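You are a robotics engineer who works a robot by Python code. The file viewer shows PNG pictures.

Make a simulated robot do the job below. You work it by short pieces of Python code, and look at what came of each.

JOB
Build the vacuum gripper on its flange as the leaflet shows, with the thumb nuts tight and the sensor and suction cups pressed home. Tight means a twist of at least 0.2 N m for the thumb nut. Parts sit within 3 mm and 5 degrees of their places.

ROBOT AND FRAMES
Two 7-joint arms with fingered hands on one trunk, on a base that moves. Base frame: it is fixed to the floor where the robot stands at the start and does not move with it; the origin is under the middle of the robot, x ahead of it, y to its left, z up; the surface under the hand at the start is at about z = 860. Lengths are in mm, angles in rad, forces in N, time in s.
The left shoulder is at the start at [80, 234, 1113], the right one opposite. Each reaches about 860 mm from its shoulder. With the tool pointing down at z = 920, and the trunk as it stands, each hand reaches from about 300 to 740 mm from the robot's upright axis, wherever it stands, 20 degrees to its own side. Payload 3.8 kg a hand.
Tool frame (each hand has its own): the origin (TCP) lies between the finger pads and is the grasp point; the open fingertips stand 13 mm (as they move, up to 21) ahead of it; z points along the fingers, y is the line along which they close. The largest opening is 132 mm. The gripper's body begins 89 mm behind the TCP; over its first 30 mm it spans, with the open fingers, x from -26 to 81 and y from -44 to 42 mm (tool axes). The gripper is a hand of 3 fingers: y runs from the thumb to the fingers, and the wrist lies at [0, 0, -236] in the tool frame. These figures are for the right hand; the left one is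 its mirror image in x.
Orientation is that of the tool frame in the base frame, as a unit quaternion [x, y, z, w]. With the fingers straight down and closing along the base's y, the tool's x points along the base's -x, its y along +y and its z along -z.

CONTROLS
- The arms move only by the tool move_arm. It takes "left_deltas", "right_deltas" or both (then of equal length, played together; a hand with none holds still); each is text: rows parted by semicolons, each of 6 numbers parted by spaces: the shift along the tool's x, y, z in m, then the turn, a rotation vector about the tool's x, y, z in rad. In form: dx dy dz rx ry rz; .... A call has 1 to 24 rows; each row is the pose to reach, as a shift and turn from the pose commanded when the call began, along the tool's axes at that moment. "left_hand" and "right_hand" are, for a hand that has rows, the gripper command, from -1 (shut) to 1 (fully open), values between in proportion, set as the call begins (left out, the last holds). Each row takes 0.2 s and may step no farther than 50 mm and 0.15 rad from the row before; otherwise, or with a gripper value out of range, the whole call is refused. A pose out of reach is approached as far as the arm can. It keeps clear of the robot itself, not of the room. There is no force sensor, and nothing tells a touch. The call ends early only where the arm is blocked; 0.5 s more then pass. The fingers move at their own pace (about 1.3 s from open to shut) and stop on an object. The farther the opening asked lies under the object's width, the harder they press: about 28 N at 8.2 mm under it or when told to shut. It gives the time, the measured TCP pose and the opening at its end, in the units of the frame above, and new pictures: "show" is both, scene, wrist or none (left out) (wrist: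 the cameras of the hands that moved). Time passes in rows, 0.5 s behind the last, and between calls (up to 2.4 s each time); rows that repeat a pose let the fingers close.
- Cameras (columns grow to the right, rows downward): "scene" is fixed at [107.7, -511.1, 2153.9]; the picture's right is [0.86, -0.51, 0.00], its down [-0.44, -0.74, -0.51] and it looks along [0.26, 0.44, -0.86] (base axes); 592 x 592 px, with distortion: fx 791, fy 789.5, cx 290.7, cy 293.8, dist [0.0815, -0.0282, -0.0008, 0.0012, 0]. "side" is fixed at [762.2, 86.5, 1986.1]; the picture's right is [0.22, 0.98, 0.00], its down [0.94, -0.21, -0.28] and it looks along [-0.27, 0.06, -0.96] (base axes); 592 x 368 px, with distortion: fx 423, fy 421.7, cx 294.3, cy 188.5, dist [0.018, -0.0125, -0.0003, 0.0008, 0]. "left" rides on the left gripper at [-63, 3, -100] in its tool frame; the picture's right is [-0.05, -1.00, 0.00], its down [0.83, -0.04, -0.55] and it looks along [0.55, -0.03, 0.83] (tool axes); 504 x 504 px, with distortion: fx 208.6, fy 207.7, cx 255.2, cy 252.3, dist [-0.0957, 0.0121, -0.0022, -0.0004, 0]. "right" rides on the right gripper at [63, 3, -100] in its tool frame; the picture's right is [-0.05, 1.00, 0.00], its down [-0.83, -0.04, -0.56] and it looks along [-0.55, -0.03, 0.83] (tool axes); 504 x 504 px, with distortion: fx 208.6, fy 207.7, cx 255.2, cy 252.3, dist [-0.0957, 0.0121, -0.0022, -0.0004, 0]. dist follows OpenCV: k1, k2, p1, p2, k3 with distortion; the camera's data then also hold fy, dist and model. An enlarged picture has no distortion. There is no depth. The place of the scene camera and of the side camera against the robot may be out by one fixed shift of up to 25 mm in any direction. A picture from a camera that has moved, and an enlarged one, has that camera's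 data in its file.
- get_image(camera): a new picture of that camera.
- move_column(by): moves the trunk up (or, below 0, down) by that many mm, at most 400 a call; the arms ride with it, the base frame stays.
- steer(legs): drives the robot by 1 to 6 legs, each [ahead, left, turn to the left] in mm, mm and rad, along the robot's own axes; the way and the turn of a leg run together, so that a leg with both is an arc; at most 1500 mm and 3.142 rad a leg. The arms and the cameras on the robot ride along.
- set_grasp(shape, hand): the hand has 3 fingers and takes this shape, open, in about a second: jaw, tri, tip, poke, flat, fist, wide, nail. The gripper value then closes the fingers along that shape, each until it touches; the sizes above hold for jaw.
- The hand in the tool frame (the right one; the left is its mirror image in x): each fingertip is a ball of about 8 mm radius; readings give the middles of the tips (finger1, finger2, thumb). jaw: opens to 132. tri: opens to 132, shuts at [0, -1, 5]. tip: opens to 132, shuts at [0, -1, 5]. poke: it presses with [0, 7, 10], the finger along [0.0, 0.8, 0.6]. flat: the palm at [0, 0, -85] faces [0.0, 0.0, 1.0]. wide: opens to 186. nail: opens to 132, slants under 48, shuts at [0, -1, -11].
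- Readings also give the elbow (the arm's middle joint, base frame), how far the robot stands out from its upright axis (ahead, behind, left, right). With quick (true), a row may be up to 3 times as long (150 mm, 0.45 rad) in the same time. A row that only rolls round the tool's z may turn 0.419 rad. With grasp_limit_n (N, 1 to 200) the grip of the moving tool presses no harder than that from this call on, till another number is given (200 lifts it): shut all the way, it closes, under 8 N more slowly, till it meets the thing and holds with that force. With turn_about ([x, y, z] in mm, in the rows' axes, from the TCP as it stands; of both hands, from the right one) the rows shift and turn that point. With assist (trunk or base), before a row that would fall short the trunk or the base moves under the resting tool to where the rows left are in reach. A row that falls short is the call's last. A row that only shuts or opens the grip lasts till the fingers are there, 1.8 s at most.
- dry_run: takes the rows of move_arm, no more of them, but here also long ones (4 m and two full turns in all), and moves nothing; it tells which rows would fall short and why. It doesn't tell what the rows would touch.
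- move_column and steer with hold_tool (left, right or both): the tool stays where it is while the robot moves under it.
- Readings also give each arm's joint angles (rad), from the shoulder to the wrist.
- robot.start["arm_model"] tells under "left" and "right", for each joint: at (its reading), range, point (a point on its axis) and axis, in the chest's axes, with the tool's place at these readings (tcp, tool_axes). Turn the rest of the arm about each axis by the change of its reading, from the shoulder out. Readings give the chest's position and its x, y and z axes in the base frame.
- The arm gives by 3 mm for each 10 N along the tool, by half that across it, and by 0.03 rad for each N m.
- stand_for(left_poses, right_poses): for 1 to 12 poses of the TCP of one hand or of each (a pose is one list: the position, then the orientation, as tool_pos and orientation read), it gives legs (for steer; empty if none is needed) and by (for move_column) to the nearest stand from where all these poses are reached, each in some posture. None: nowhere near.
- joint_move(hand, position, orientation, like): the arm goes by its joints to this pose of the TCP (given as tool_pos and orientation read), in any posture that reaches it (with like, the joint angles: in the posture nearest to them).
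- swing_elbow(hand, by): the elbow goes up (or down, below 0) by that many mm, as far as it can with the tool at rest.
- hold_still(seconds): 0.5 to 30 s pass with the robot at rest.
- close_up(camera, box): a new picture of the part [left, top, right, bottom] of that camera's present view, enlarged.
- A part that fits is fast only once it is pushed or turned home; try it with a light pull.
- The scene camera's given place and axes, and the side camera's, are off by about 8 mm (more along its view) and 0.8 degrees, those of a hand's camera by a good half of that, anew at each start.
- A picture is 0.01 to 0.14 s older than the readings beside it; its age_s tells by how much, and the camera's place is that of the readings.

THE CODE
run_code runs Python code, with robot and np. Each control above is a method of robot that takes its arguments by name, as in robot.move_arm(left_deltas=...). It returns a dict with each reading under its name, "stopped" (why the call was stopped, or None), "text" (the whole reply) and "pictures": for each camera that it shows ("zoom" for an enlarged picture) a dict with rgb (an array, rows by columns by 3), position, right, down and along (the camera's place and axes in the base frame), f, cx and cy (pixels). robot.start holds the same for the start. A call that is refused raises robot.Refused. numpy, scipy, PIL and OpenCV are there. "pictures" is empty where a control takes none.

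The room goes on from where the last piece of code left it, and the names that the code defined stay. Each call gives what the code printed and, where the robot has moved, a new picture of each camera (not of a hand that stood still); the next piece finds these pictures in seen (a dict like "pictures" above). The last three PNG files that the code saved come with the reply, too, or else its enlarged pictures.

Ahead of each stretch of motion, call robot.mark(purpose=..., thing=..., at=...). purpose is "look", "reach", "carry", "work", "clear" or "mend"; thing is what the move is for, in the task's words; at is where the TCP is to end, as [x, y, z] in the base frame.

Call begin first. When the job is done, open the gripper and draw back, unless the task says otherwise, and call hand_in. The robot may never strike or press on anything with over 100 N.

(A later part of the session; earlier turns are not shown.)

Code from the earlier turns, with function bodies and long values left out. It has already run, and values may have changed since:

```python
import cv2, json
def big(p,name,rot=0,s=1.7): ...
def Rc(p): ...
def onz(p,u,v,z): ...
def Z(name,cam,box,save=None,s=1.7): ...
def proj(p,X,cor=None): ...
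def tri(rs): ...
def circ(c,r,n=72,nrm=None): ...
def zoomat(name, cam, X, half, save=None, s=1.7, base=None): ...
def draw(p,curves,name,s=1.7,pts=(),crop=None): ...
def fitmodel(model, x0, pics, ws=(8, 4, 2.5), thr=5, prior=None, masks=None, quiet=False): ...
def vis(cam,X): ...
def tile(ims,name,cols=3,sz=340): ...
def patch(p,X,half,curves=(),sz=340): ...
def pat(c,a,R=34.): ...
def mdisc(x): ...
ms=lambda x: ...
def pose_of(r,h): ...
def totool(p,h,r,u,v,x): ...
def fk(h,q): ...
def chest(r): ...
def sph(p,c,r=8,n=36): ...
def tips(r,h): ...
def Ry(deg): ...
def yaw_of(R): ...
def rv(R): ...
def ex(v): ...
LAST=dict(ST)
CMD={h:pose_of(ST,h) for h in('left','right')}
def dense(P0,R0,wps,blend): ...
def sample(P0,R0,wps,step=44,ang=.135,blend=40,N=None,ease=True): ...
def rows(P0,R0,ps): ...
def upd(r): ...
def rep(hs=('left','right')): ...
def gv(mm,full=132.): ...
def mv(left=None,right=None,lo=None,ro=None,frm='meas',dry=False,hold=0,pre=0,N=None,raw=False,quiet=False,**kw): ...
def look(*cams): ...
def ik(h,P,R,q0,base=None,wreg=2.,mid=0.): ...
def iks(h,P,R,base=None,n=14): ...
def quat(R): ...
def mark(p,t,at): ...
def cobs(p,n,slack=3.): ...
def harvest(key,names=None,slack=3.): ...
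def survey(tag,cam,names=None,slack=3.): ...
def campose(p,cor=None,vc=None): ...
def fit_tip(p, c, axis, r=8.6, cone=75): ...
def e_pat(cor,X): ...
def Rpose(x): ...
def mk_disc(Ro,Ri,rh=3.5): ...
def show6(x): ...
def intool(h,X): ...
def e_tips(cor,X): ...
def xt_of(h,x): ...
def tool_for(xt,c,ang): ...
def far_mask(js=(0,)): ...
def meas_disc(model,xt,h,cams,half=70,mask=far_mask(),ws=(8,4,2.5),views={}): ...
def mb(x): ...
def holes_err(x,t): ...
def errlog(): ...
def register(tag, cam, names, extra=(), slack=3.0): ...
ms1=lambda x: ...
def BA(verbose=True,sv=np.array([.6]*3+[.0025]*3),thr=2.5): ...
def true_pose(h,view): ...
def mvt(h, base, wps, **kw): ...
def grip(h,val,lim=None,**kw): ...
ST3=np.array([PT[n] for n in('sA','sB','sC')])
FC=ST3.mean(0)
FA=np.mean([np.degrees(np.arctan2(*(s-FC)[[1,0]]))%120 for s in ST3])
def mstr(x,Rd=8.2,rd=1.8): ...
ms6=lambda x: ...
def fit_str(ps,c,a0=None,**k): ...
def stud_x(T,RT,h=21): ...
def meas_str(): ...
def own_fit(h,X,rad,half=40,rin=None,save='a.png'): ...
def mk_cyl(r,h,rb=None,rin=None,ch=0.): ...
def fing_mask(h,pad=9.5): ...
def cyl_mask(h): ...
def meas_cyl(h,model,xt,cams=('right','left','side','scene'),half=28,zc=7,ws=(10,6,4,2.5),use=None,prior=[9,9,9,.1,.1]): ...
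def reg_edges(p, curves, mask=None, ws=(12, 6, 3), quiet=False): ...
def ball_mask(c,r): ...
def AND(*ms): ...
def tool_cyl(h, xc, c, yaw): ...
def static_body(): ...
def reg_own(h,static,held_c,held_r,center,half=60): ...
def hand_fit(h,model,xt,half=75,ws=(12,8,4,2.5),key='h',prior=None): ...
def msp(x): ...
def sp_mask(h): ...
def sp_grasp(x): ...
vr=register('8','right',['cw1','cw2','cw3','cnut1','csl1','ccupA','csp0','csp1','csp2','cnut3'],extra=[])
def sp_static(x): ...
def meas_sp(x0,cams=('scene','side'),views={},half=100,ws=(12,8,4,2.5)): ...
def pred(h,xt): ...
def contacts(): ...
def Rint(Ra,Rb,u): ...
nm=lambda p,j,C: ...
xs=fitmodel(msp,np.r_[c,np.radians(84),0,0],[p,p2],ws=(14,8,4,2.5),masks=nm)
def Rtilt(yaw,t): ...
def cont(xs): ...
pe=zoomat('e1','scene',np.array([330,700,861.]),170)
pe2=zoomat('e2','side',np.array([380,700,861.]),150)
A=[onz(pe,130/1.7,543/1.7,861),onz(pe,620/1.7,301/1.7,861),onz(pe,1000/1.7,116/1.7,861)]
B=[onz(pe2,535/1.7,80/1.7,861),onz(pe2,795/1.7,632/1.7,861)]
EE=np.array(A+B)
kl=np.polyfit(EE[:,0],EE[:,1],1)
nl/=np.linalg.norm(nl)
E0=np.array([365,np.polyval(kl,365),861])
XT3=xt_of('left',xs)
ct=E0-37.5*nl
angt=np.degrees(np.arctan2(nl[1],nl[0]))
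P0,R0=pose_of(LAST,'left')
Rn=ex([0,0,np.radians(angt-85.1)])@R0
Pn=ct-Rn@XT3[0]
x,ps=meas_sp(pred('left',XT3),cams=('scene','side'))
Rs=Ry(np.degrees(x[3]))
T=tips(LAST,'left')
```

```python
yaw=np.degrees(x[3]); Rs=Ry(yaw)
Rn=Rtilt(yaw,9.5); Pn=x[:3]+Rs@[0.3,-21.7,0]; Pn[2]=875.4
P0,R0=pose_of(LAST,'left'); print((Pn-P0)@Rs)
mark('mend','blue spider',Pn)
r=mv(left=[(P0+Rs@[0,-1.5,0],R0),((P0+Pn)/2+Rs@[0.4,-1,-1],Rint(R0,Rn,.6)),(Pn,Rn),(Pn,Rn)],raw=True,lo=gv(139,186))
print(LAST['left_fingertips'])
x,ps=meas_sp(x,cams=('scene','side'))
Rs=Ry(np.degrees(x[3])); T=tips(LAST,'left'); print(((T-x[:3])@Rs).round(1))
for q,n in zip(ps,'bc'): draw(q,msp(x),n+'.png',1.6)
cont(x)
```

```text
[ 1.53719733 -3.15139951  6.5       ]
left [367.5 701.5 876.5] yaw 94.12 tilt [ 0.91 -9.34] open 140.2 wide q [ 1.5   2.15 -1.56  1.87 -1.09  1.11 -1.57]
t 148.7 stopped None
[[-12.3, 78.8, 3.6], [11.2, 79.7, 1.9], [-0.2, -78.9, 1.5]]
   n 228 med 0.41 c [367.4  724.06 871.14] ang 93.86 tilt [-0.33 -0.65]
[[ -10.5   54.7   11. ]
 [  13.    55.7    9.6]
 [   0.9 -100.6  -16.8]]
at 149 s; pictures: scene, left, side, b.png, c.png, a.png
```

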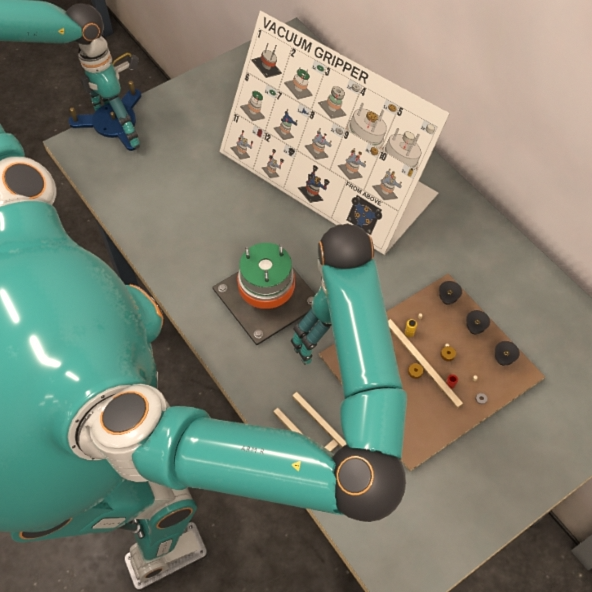

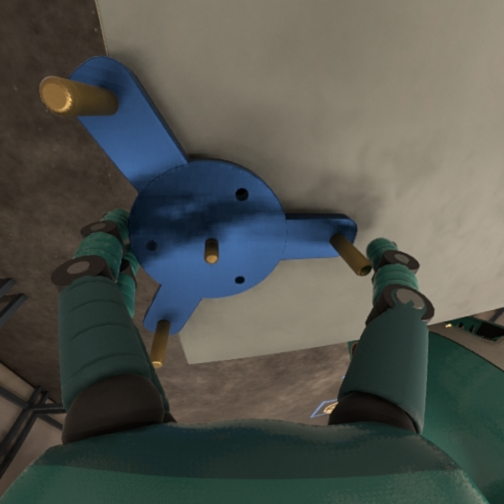

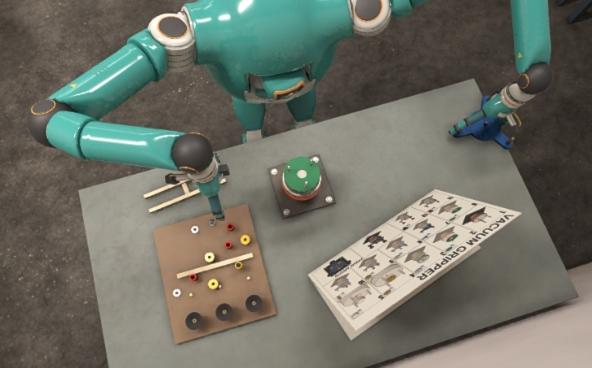

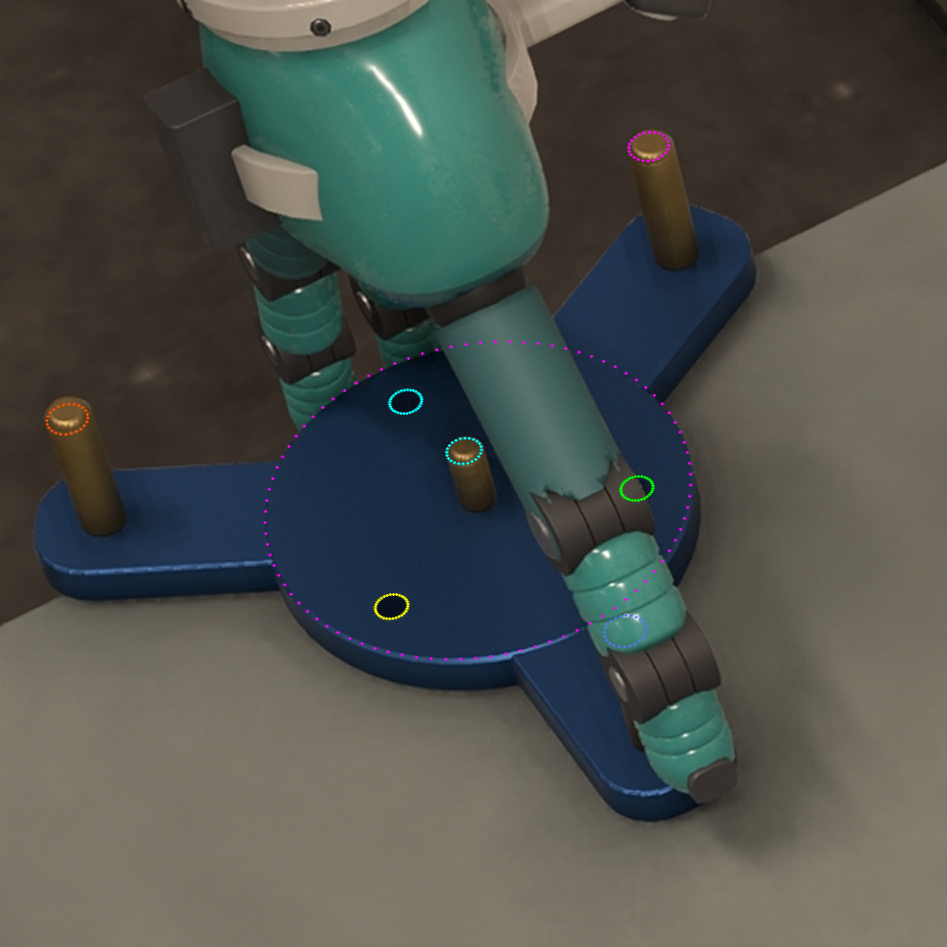

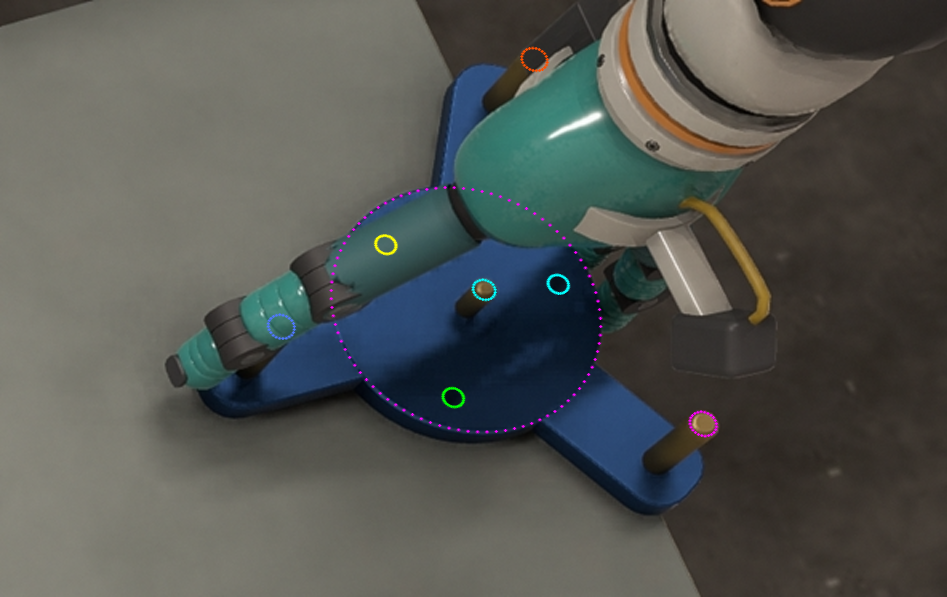

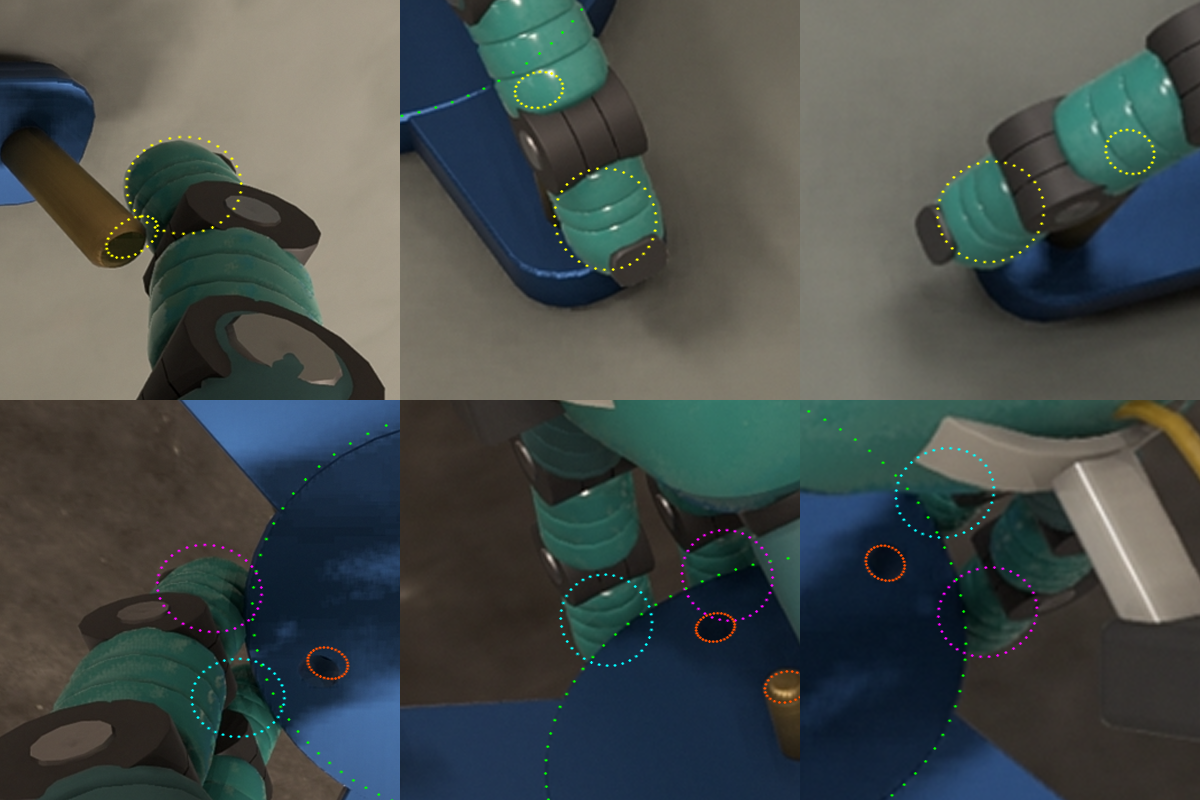

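```python
mv(left=[CMD['left']]*5,frm='cmd',raw=True,lo=-1,grasp_limit_n=20); print(LAST['left_fingertips'])
x,ps=meas_sp(x,cams=('scene','side'))
Rs=Ry(np.degrees(x[3])); T=tips(LAST,'left'); print(((T-x[:3])@Rs).round(1))
for q,n in zip(ps,'b'): draw(q,msp(x),n+'.png',1.6)
cont(x)
pown=zoomat('own0','left',x[:3],100); big(pown,'c.png',0,1.8)
```

```text
left [368.1 700.5 878.3] yaw 94.36 tilt [ 0.81 -9.34] open 133.1 wide q [ 1.5   2.15 -1.56  1.87 -1.09  1.12 -1.57]
t 150.2 stopped None
[[-12.2, 76.2, 4.1], [12.4, 75.8, 4.3], [0.0, -72.1, 3.6]]
   n 220 med 0.49 c [367.37 723.5  871.54] ang 93.93 tilt [-0.44 -0.73]
[[-10.8  51.6   9.7]
 [ 13.8  51.    9.9]
 [  0.3 -94.7 -15. ]]
at 150 s; pictures: scene, left, side, b.png, a.png, c.png
```

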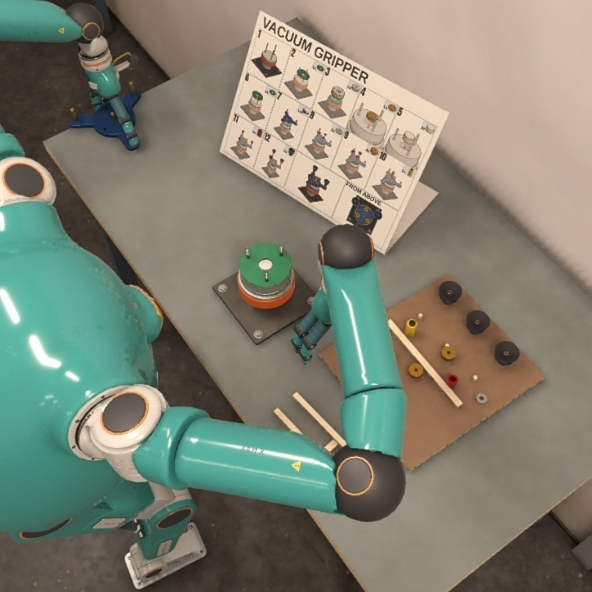

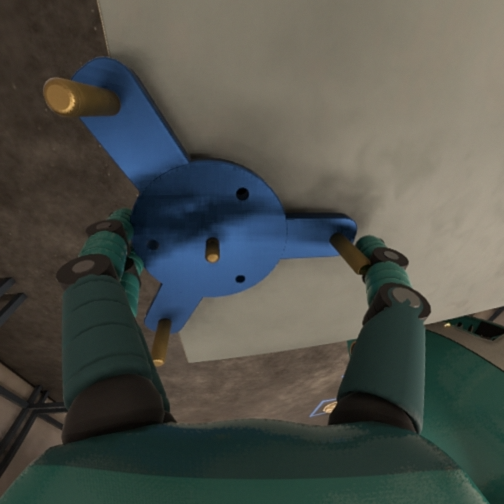

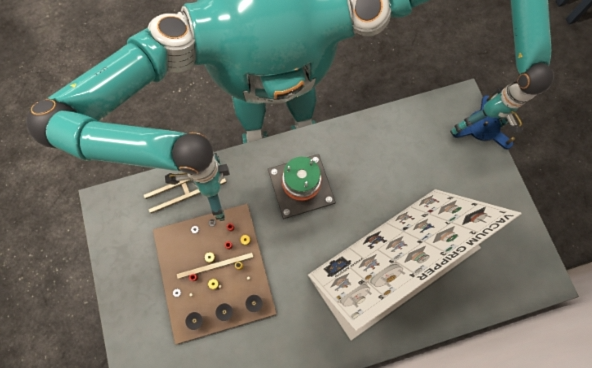

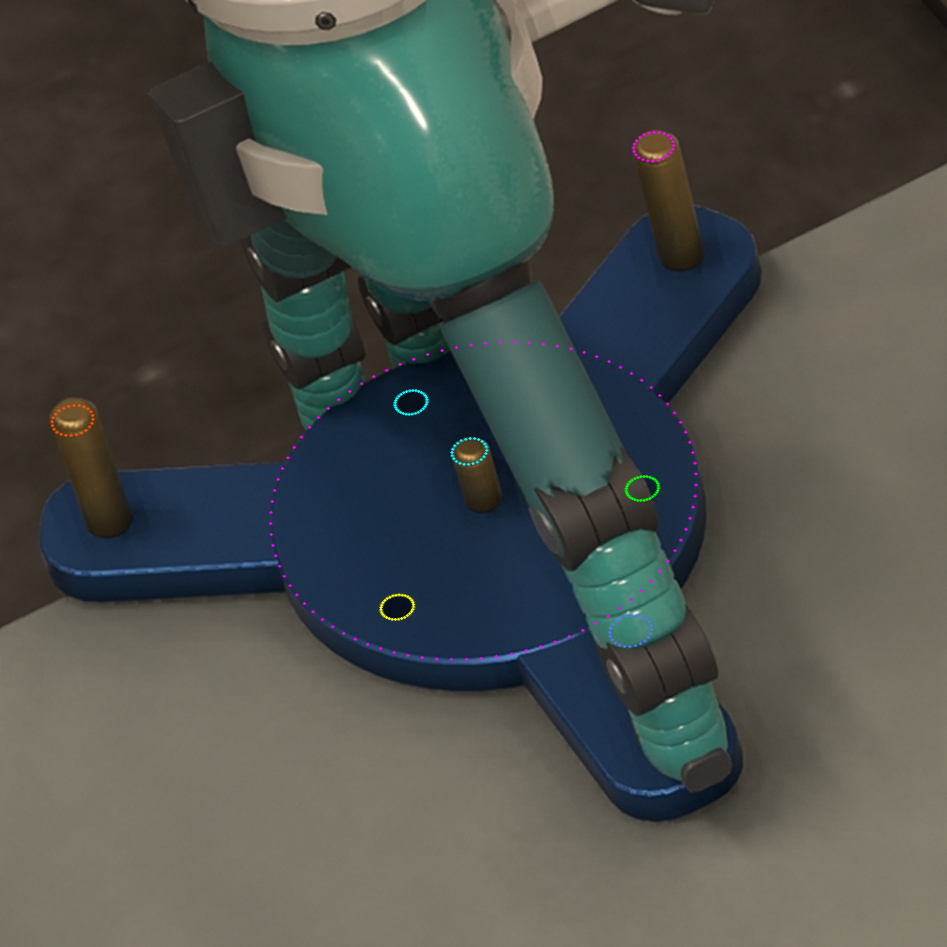

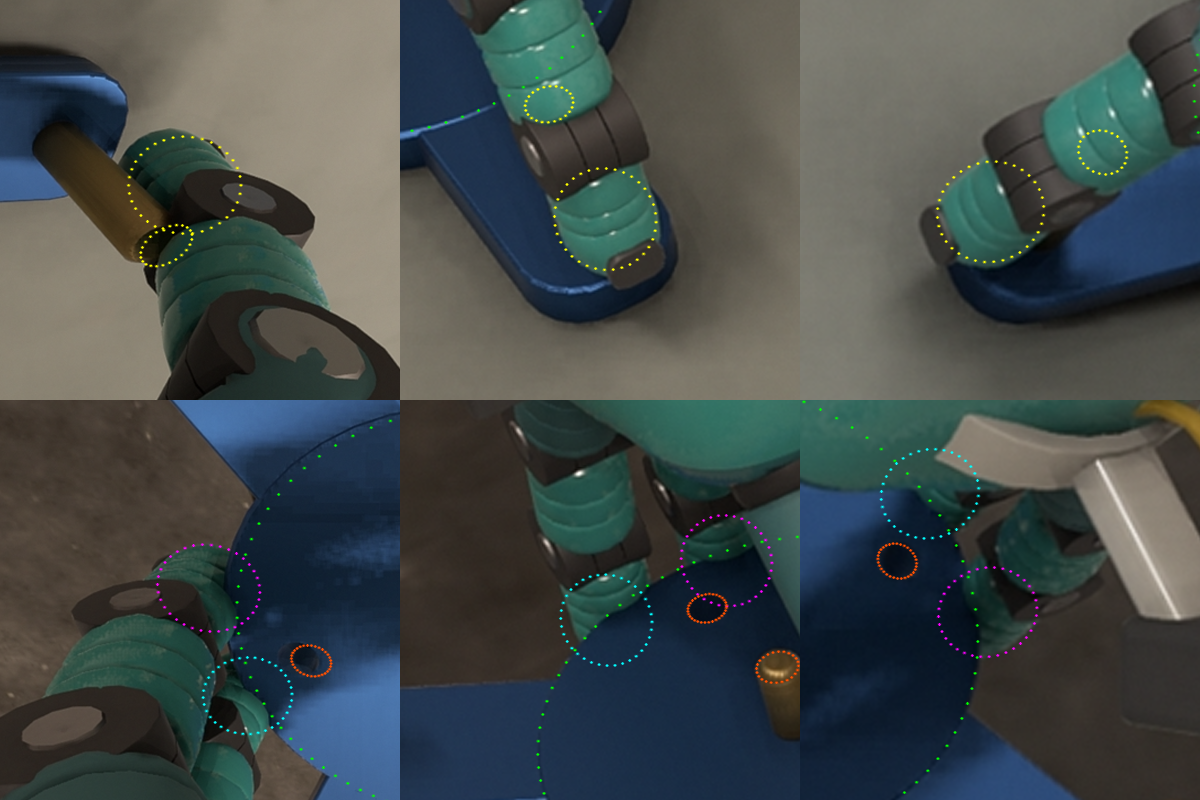

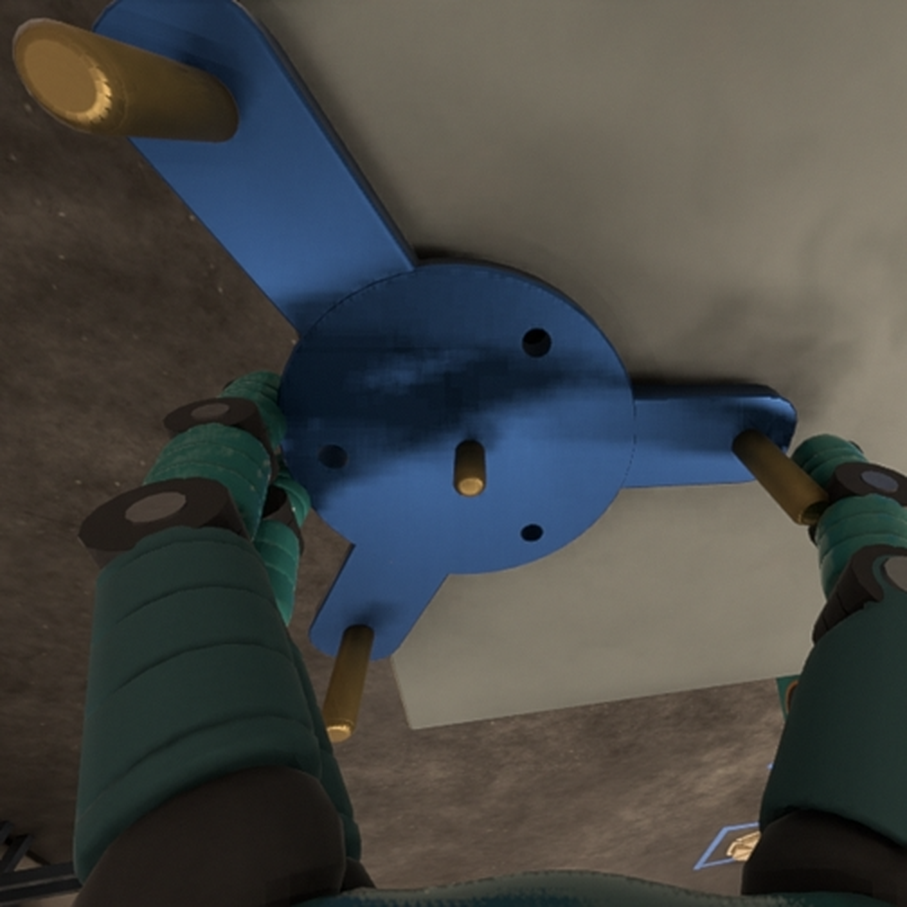

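```python
def own_sp(xt,name='own1'):
    look('left'); x0=pred('left',xt); q=zoomat(name,'left',x0[:3],100); q['view']=None
    xo=fitmodel(msp,x0,[q],ws=(14,8,4,2.5),masks=sp_mask('left')); t=xt_of('left',xo)
    print('own: in tool',t[0].round(2),'rot',np.degrees(rv(t[1]@ex([np.pi,0,0]))).round(2)); return t,q,xo
XT3=xt_of('left',x)
t0,q,xo=own_sp(XT3)
P0,R0=pose_of(LAST,'left')
Pn=P0+[3,-45,20]
mark('carry','blue spider',Pn)
r=mv(left=[(P0+[0,0,3],R0),(P0+[0,0,8],R0),(P0+[0,-1,14],R0),(P0+[0,-6,18],R0),(P0+[1,-18,20],R0),(P0+[2,-33,20],R0),(Pn,R0)],raw=True)
print(LAST['left_fingertips'])
t1,q,xo=own_sp(t0); draw(q,msp(xo),'c.png',1.8)
x,ps=meas_sp(pred('left',XT3),cams=('scene','side'))
draw(ps[0],msp(x),'b.png',1.6);
```

```text
n 162 med 0.25 own: in tool [-1.22 26.61  3.59] rot [-7.47  6.46 90.16]
left [373.  656.5 895.1] yaw 94.26 tilt [ 0.7  -9.57] open 133.0 wide q [ 1.58  2.15 -1.54  2.   -1.14  1.16 -1.41]
t 152.1 stopped None
[[-12.2, 76.2, 4.1], [12.4, 75.8, 4.3], [0.0, -72.1, 3.6]]
   n 168 med 0.21 own: in tool [-0.06 25.32  2.67] rot [-6.79  6.44 90.29]
   n 223 med 0.42 c [371.55 678.37 889.52] ang 93.83 tilt [-1.2  -0.24]
at 152 s; pictures: scene, left, side, c.png, b.png
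```

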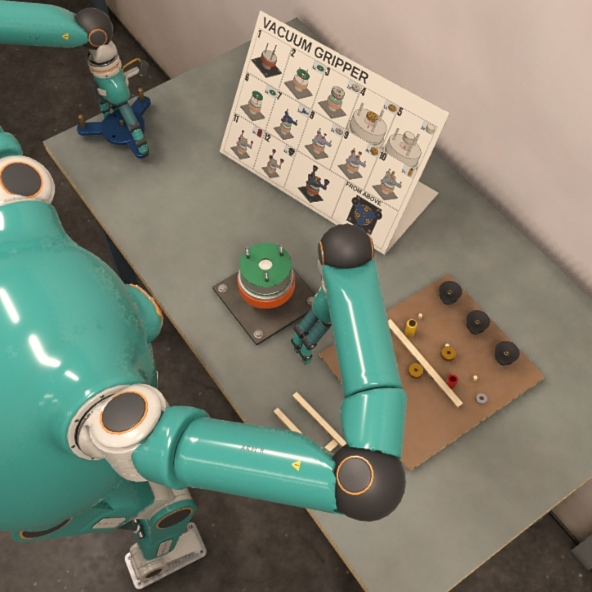

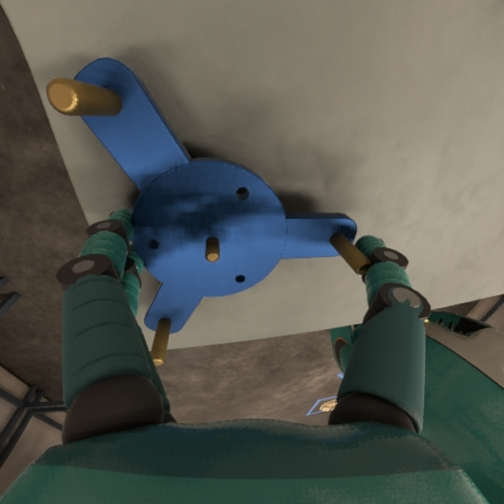

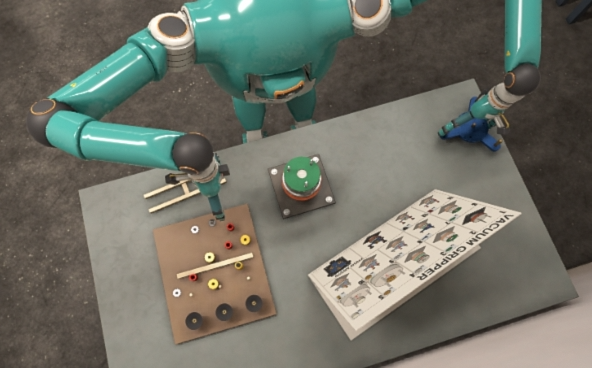

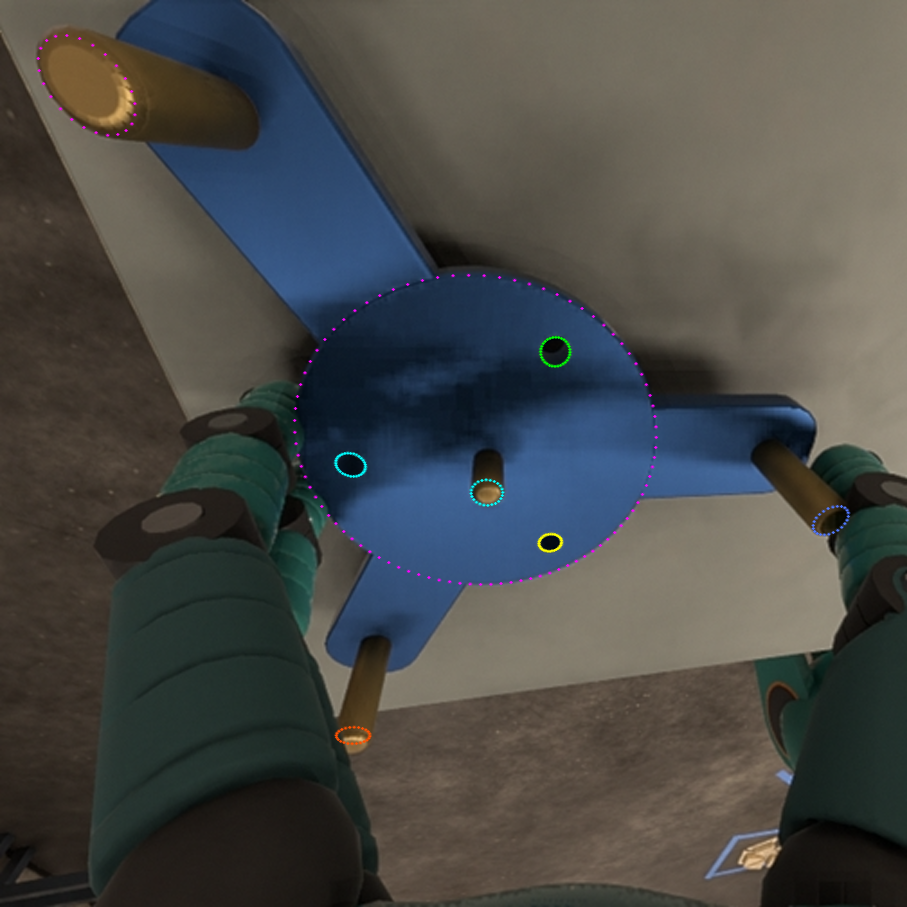

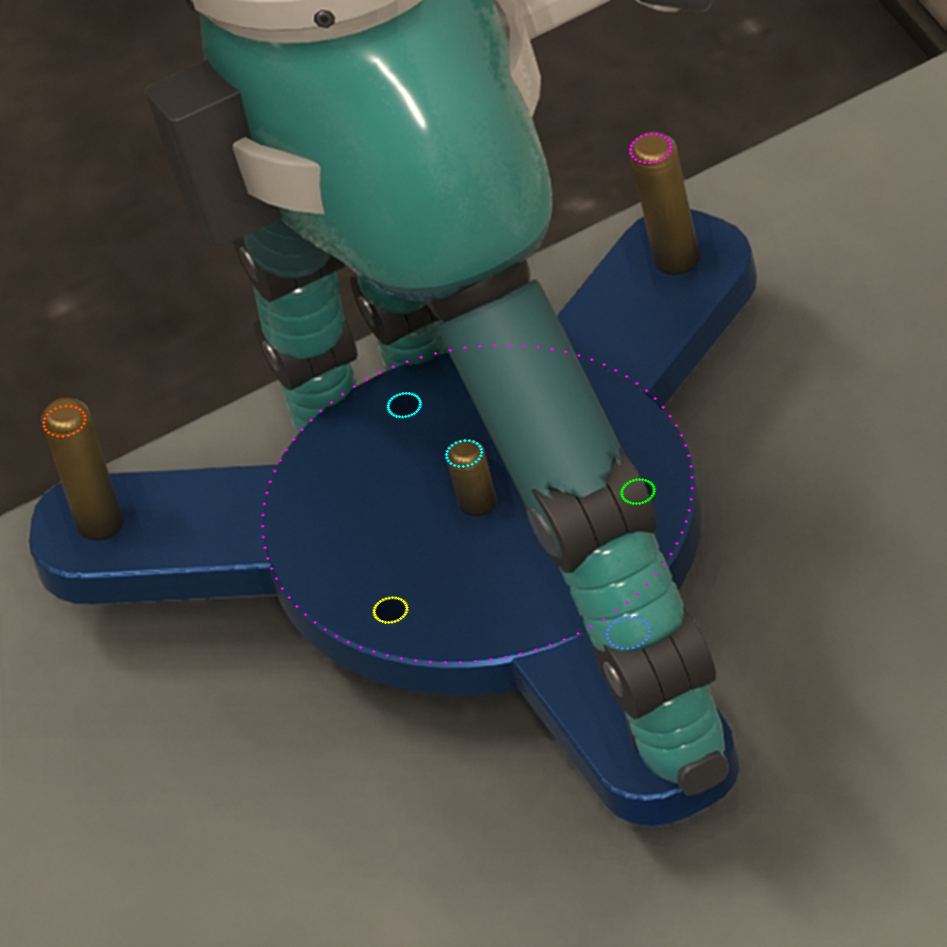

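```python
XT3=xt_of('left',x)
def own_px():
    look('left'); p=Z('ownfix','left',[110,130,380,400]); return p
def px_shift(pa,pb,pts):
    out=[]
    ga=cv2.cvtColor(pa['rgb'],cv2.COLOR_RGB2GRAY).astype(np.float32); gb=cv2.cvtColor(pb['rgb'],cv2.COLOR_RGB2GRAY).astype(np.float32)
    for u,v in pts:
        u,v=int(u),int(v); t=ga[v-16:v+17,u-16:u+17]; s=gb[v-30:v+31,u-30:u+31]
        m=cv2.matchTemplate(s,t,cv2.TM_CCOEFF_NORMED); j,i=np.unravel_index(m.argmax(),m.shape); out.append((i-14,j-14,round(float(m.max()),2)))
    return out
pa=own_px(); ptsx=proj(pa,np.array([c.mean(0) for c in msp(xo)[1:4]]+[msp(xo)[7].mean(0)])); print(ptsx.round())
Pt,Rt=tool_for(XT3,FC+[0,0,10+7],FA+120); print(Pt,yaw_of(Rt))
P0,R0=pose_of(LAST,'left')
Pm=np.array([392,470,905]); Rm=Rint(R0,Rt,.4)
mark('carry','blue spider',Pt)
r=mv(left=[(Pm,Rm)],N=8)
pb=own_px(); sh=px_shift(pa,pb,ptsx); print(sh, LAST['left_fingertips'])
tile([pa['rgb'],pb['rgb']],'a.png',2,600)
```

```text
[[ 96. 209.]
 [247. 268.]
 [251. 124.]
 [199. 230.]]
[ 450.87539875  159.26744584 1026.25023583] 125.77492449076001
left [389.3 468.8 904.4] yaw 106.95 tilt [ 2.86 -9.15] open 133.0 wide q [ 1.59  1.88 -1.27  2.39 -1.36  1.17 -0.4 ]
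t 154.1 stopped None
[(np.int64(1), np.int64(0), 0.9), (np.int64(1), np.int64(-1), 0.99), (np.int64(0), np.int64(-1), 0.52), (np.int64(1), np.int64(-1), 0.95)] [[-12.2, 76.2, 4.1], [11.8, 74.9, 3.8], [0.0, -72.1, 3.6]]
at 154 s; pictures: scene, left, side, a.png
```

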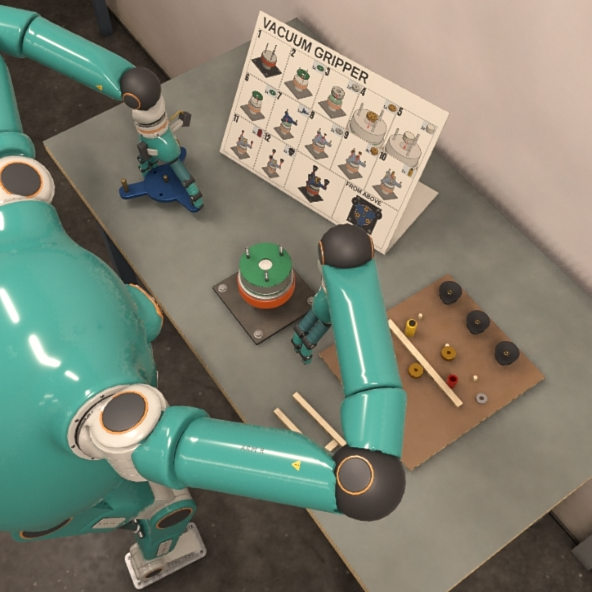

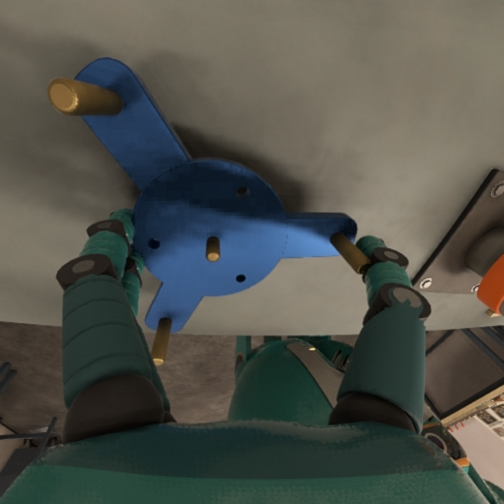

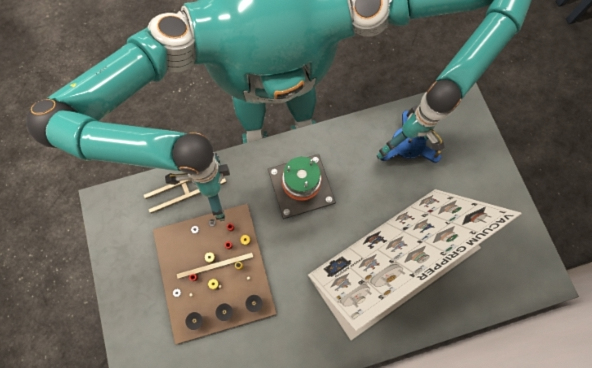

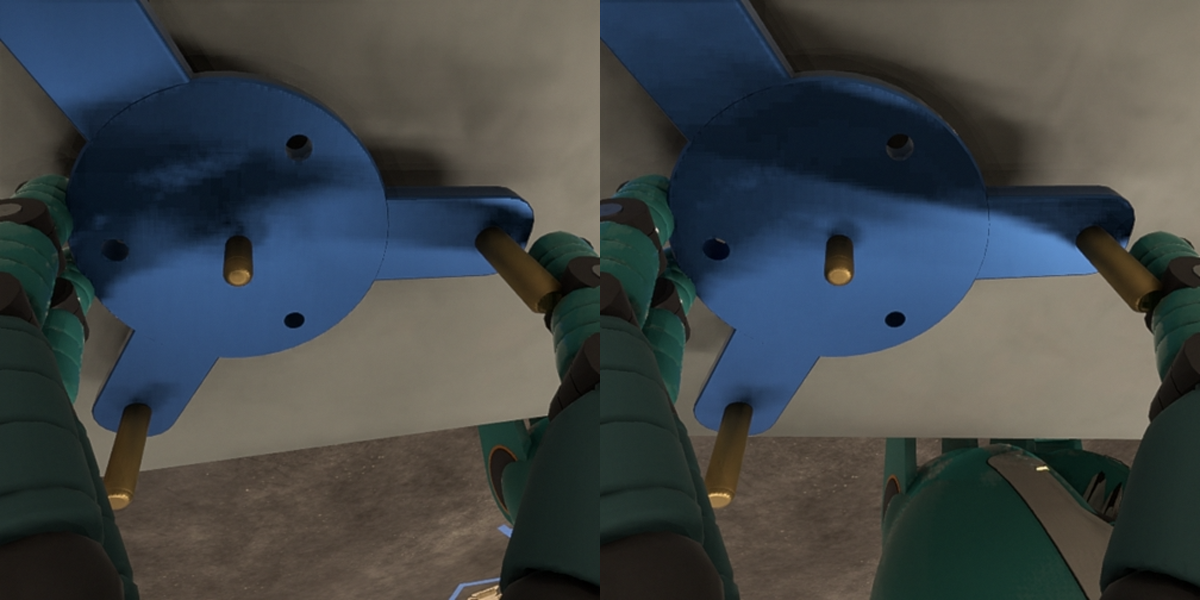

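```python
P0,R0=pose_of(LAST,'left')
wps=[([410,365,1040],Rint(R0,Rt,.45)),([446,185,1037],Rt),(Pt,Rt)]
r=mv(left=wps,N=15,blend=45)
pb=own_px(); print(px_shift(pa,pb,ptsx), LAST['left_fingertips'])
x,ps=meas_sp(pred('left',XT3),cams=('scene','side','right'),views={'right':vr})
print(holes_err(x,10)); print(xt_of('left',x))
for q,n in zip(ps,'abc'): draw(q,msp(x),n+'.png',1.6,pts=ST3)
```

```text
left [ 452.6  159.  1025.4] yaw 125.50 tilt [ 4.48 -6.49] open 128.6 wide q [ 2.2   0.82 -1.27  1.9  -1.29  1.5   0.63]
t 157.5 stopped None
[(np.int64(3), np.int64(-2), 0.76), (np.int64(2), np.int64(-2), 0.99), (np.int64(2), np.int64(-2), 0.72), (np.int64(2), np.int64(-2), 0.92)] [[-12.0, 75.1, 4.3], [11.8, 74.9, 3.8], [0.0, -72.1, 3.6]]
   n 351 med 0.43 c [ 439.92  177.84 1019.89] ang 125.09 tilt [0.37 0.85]
[[1.7  0.52 5.26]
 [1.71 0.73 6.21]
 [1.49 0.75 5.77]]
(array([-0.61777918, 23.24502193,  2.33722571]), array([[-0.00688628,  0.99995729, -0.00616449],
       [ 0.98846475,  0.00587418, -0.15133714],
       [-0.15129446, -0.00713553, -0.98846298]]))
at 158 s; pictures: scene, left, side, a.png, b.png, c.png
```

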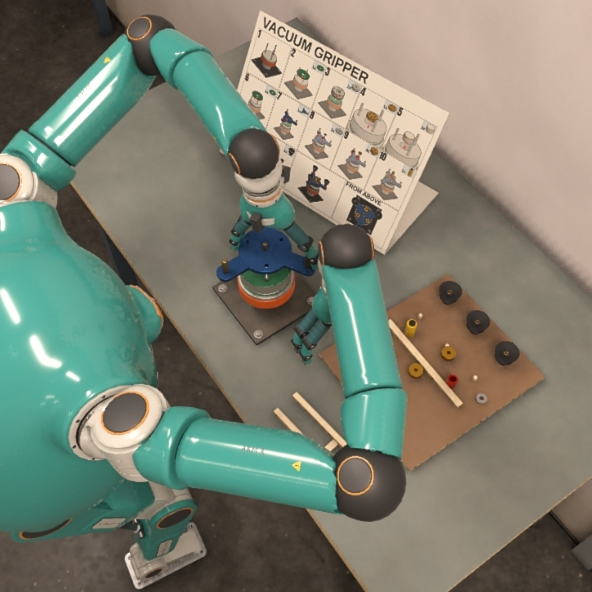

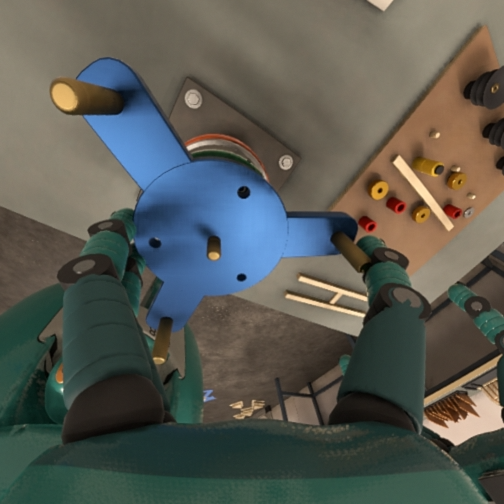

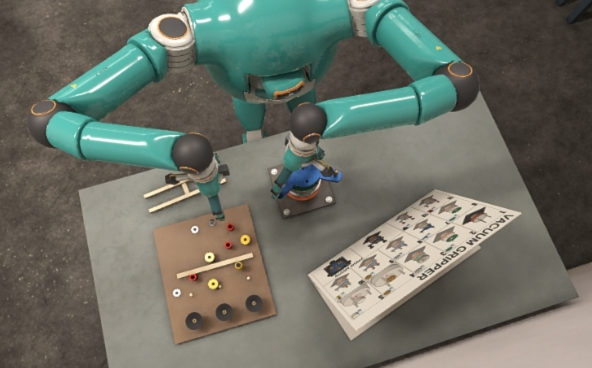

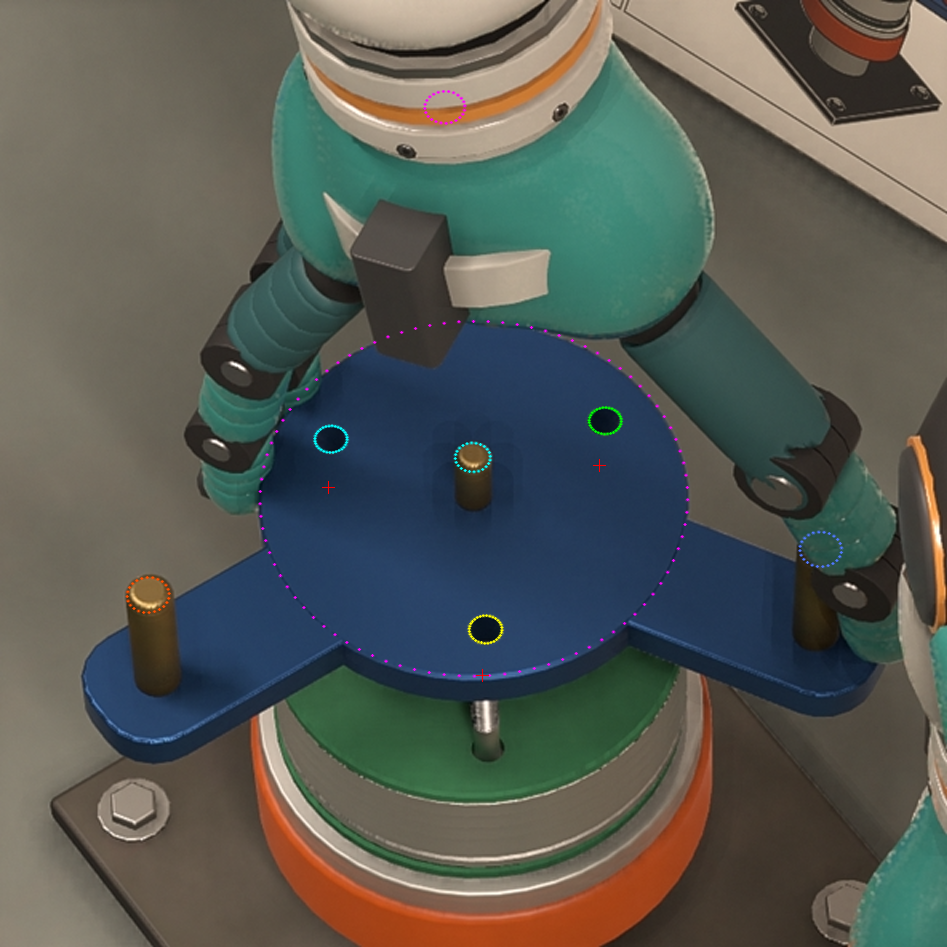

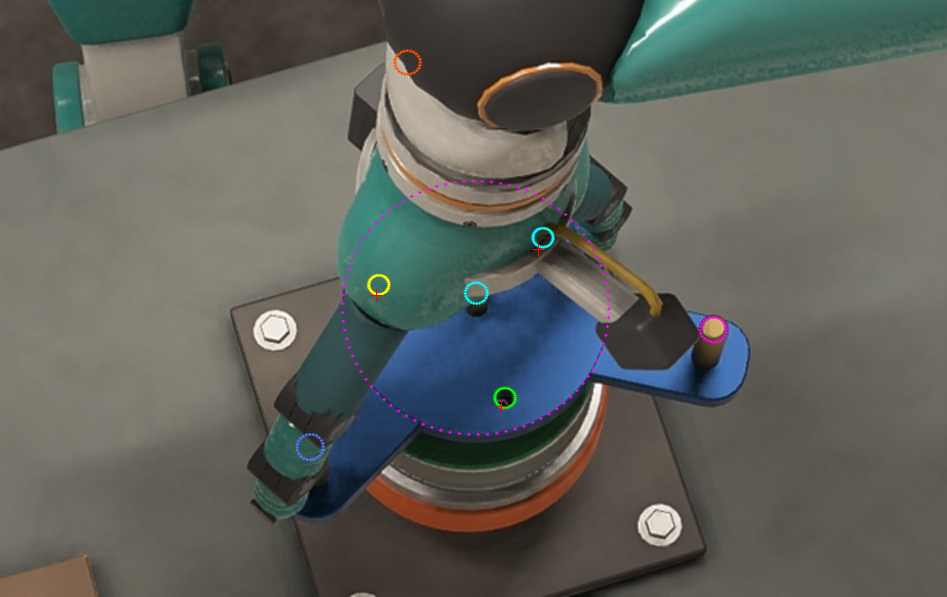

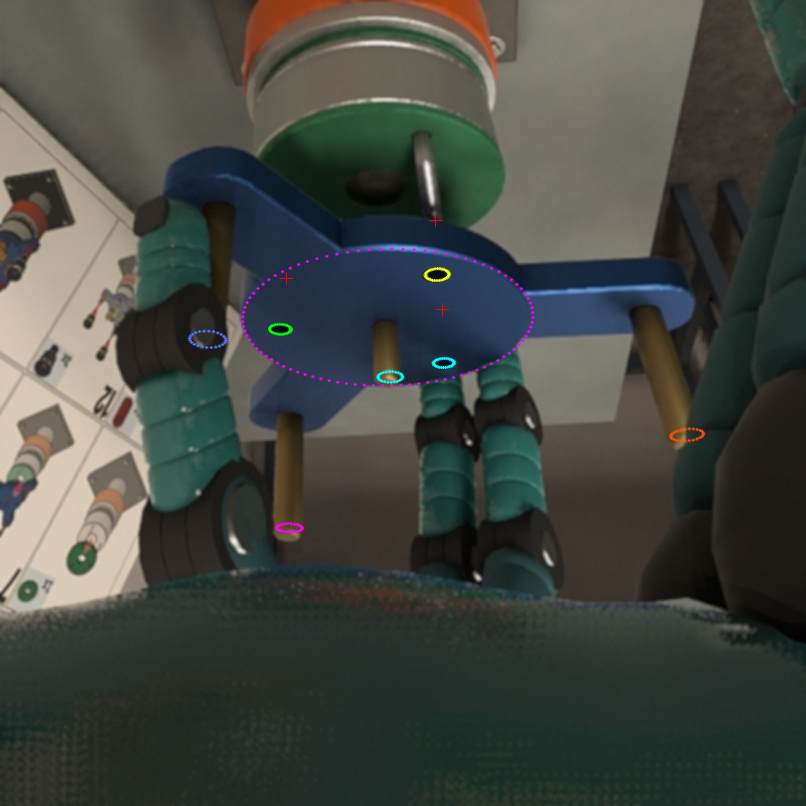

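```python
XT3=xt_of('left',x)
Pt,Rt=tool_for(XT3,FC+[0,0,10+1.7],FA+120)
r=mv(left=[(Pt,Rt)],raw=True)
x,ps=meas_sp(pred('left',XT3),cams=('scene','side','right'),views={'right':vr})
print(holes_err(x,10)); print(xt_of('left',x)[0])
ims=[]
for cam,X in[('left',ST3[0]),('side',ST3[0]),('right',ST3[2])]:
    q=zoomat('a',cam,X,20); q['view']=vr if cam=='right' else None; ims.append(patch(q,X+[0,0,5],16,[circ(X,1.75,16)]+msp(x)[1:4],400))
tile(ims,'a.png',3,400)
```

```text
left [ 449.8  158.2 1022.5] yaw 125.87 tilt [ 5.47 -7.24] open 128.6 wide q [ 2.19  0.83 -1.28  1.93 -1.31  1.48  0.66]
t 158.2 stopped None
   n 357 med 0.49 c [ 437.27  177.05 1016.04] ang 125.84 tilt [-0.47  0.6 ]
[[-0.95  0.03  1.51]
 [-1.26 -0.46  1.88]
 [-0.7  -0.38  2.31]]
[-0.88160676 23.35334252  2.80565118]
at 158 s; pictures: scene, left, side, a.png
```

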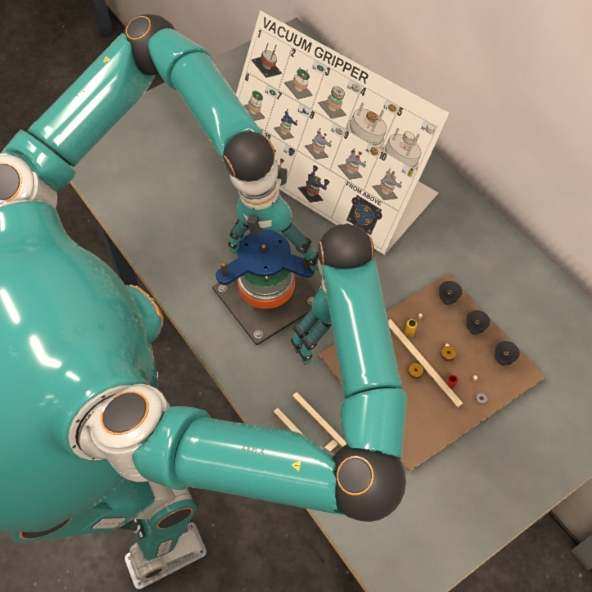

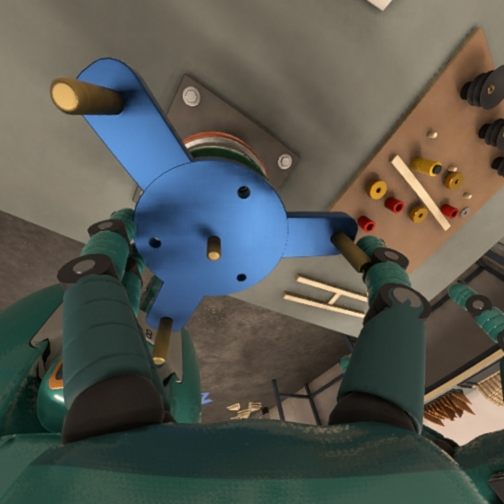

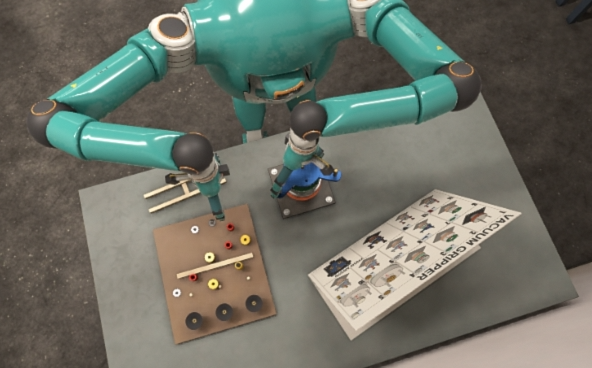

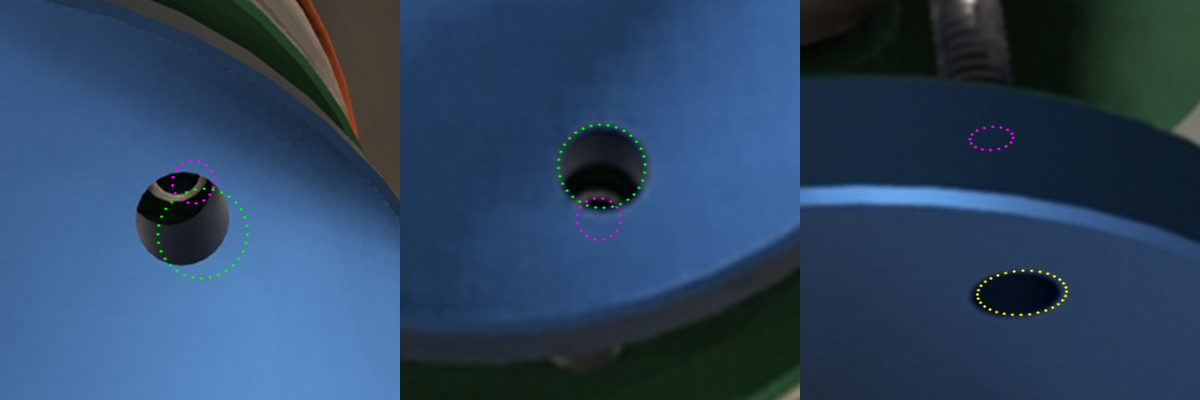

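```python
Pc,Rc=CMD['left']; Rc2=ex([0,0,np.radians(-.3)])@Rc; d=np.array([.7,.15,0])
r=mv(left=[(Pc+d+[0,0,-z],Rc2) for z in(0.5,2,4,7,10,14)],frm='cmd',raw=True)
x,ps=meas_sp(pred('left',XT3),cams=('scene','side','right'),views={'right':vr})
print(holes_err(x,10)); print(xt_of('left',x)[0]); pb=own_px(); print(px_shift(pa,pb,ptsx), LAST['left_fingertips'])
draw(ps[0],msp(x),'a.png',1.6,pts=ST3); big(pb,'b.png',0,1.6)
```

```text
left [ 450.9  156.7 1012.5] yaw 125.32 tilt [ 5.8 -6.9] open 125.6 wide q [ 2.14  0.81 -1.29  1.94 -1.36  1.45  0.66]
t 160.0 stopped None
Traceback (most recent call last):
  File "code82", line 4, in meas_sp
    look('left','right'); ps=[zoomat('m'+k,k,x0[:3]+[0,0,8],half) for k in cams]
                              ~~~~~~^^^^^^^^^^^^^^^^^^^^^^^^^^^^^
  File "code9", line 9, in zoomat
    uv=proj(b,X)[0]; o,R=campose(b); d=((np.array(X)-o)@R.T)[2]
       ~~~~^^^^^
  File "code8", line 21, in proj
    o,R=campose(p,cor); Y=(np.atleast_2d(X)-o)@R.T
        ~~~~~~~^^^^^^^
  File "code21", line 4, in campose
    if '_R' not in p: p['_R']=Rc(p)
                              ~~^^^
TypeError: 'numpy.ndarray' object is not callable
at 160 s; pictures: scene, left, side
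```

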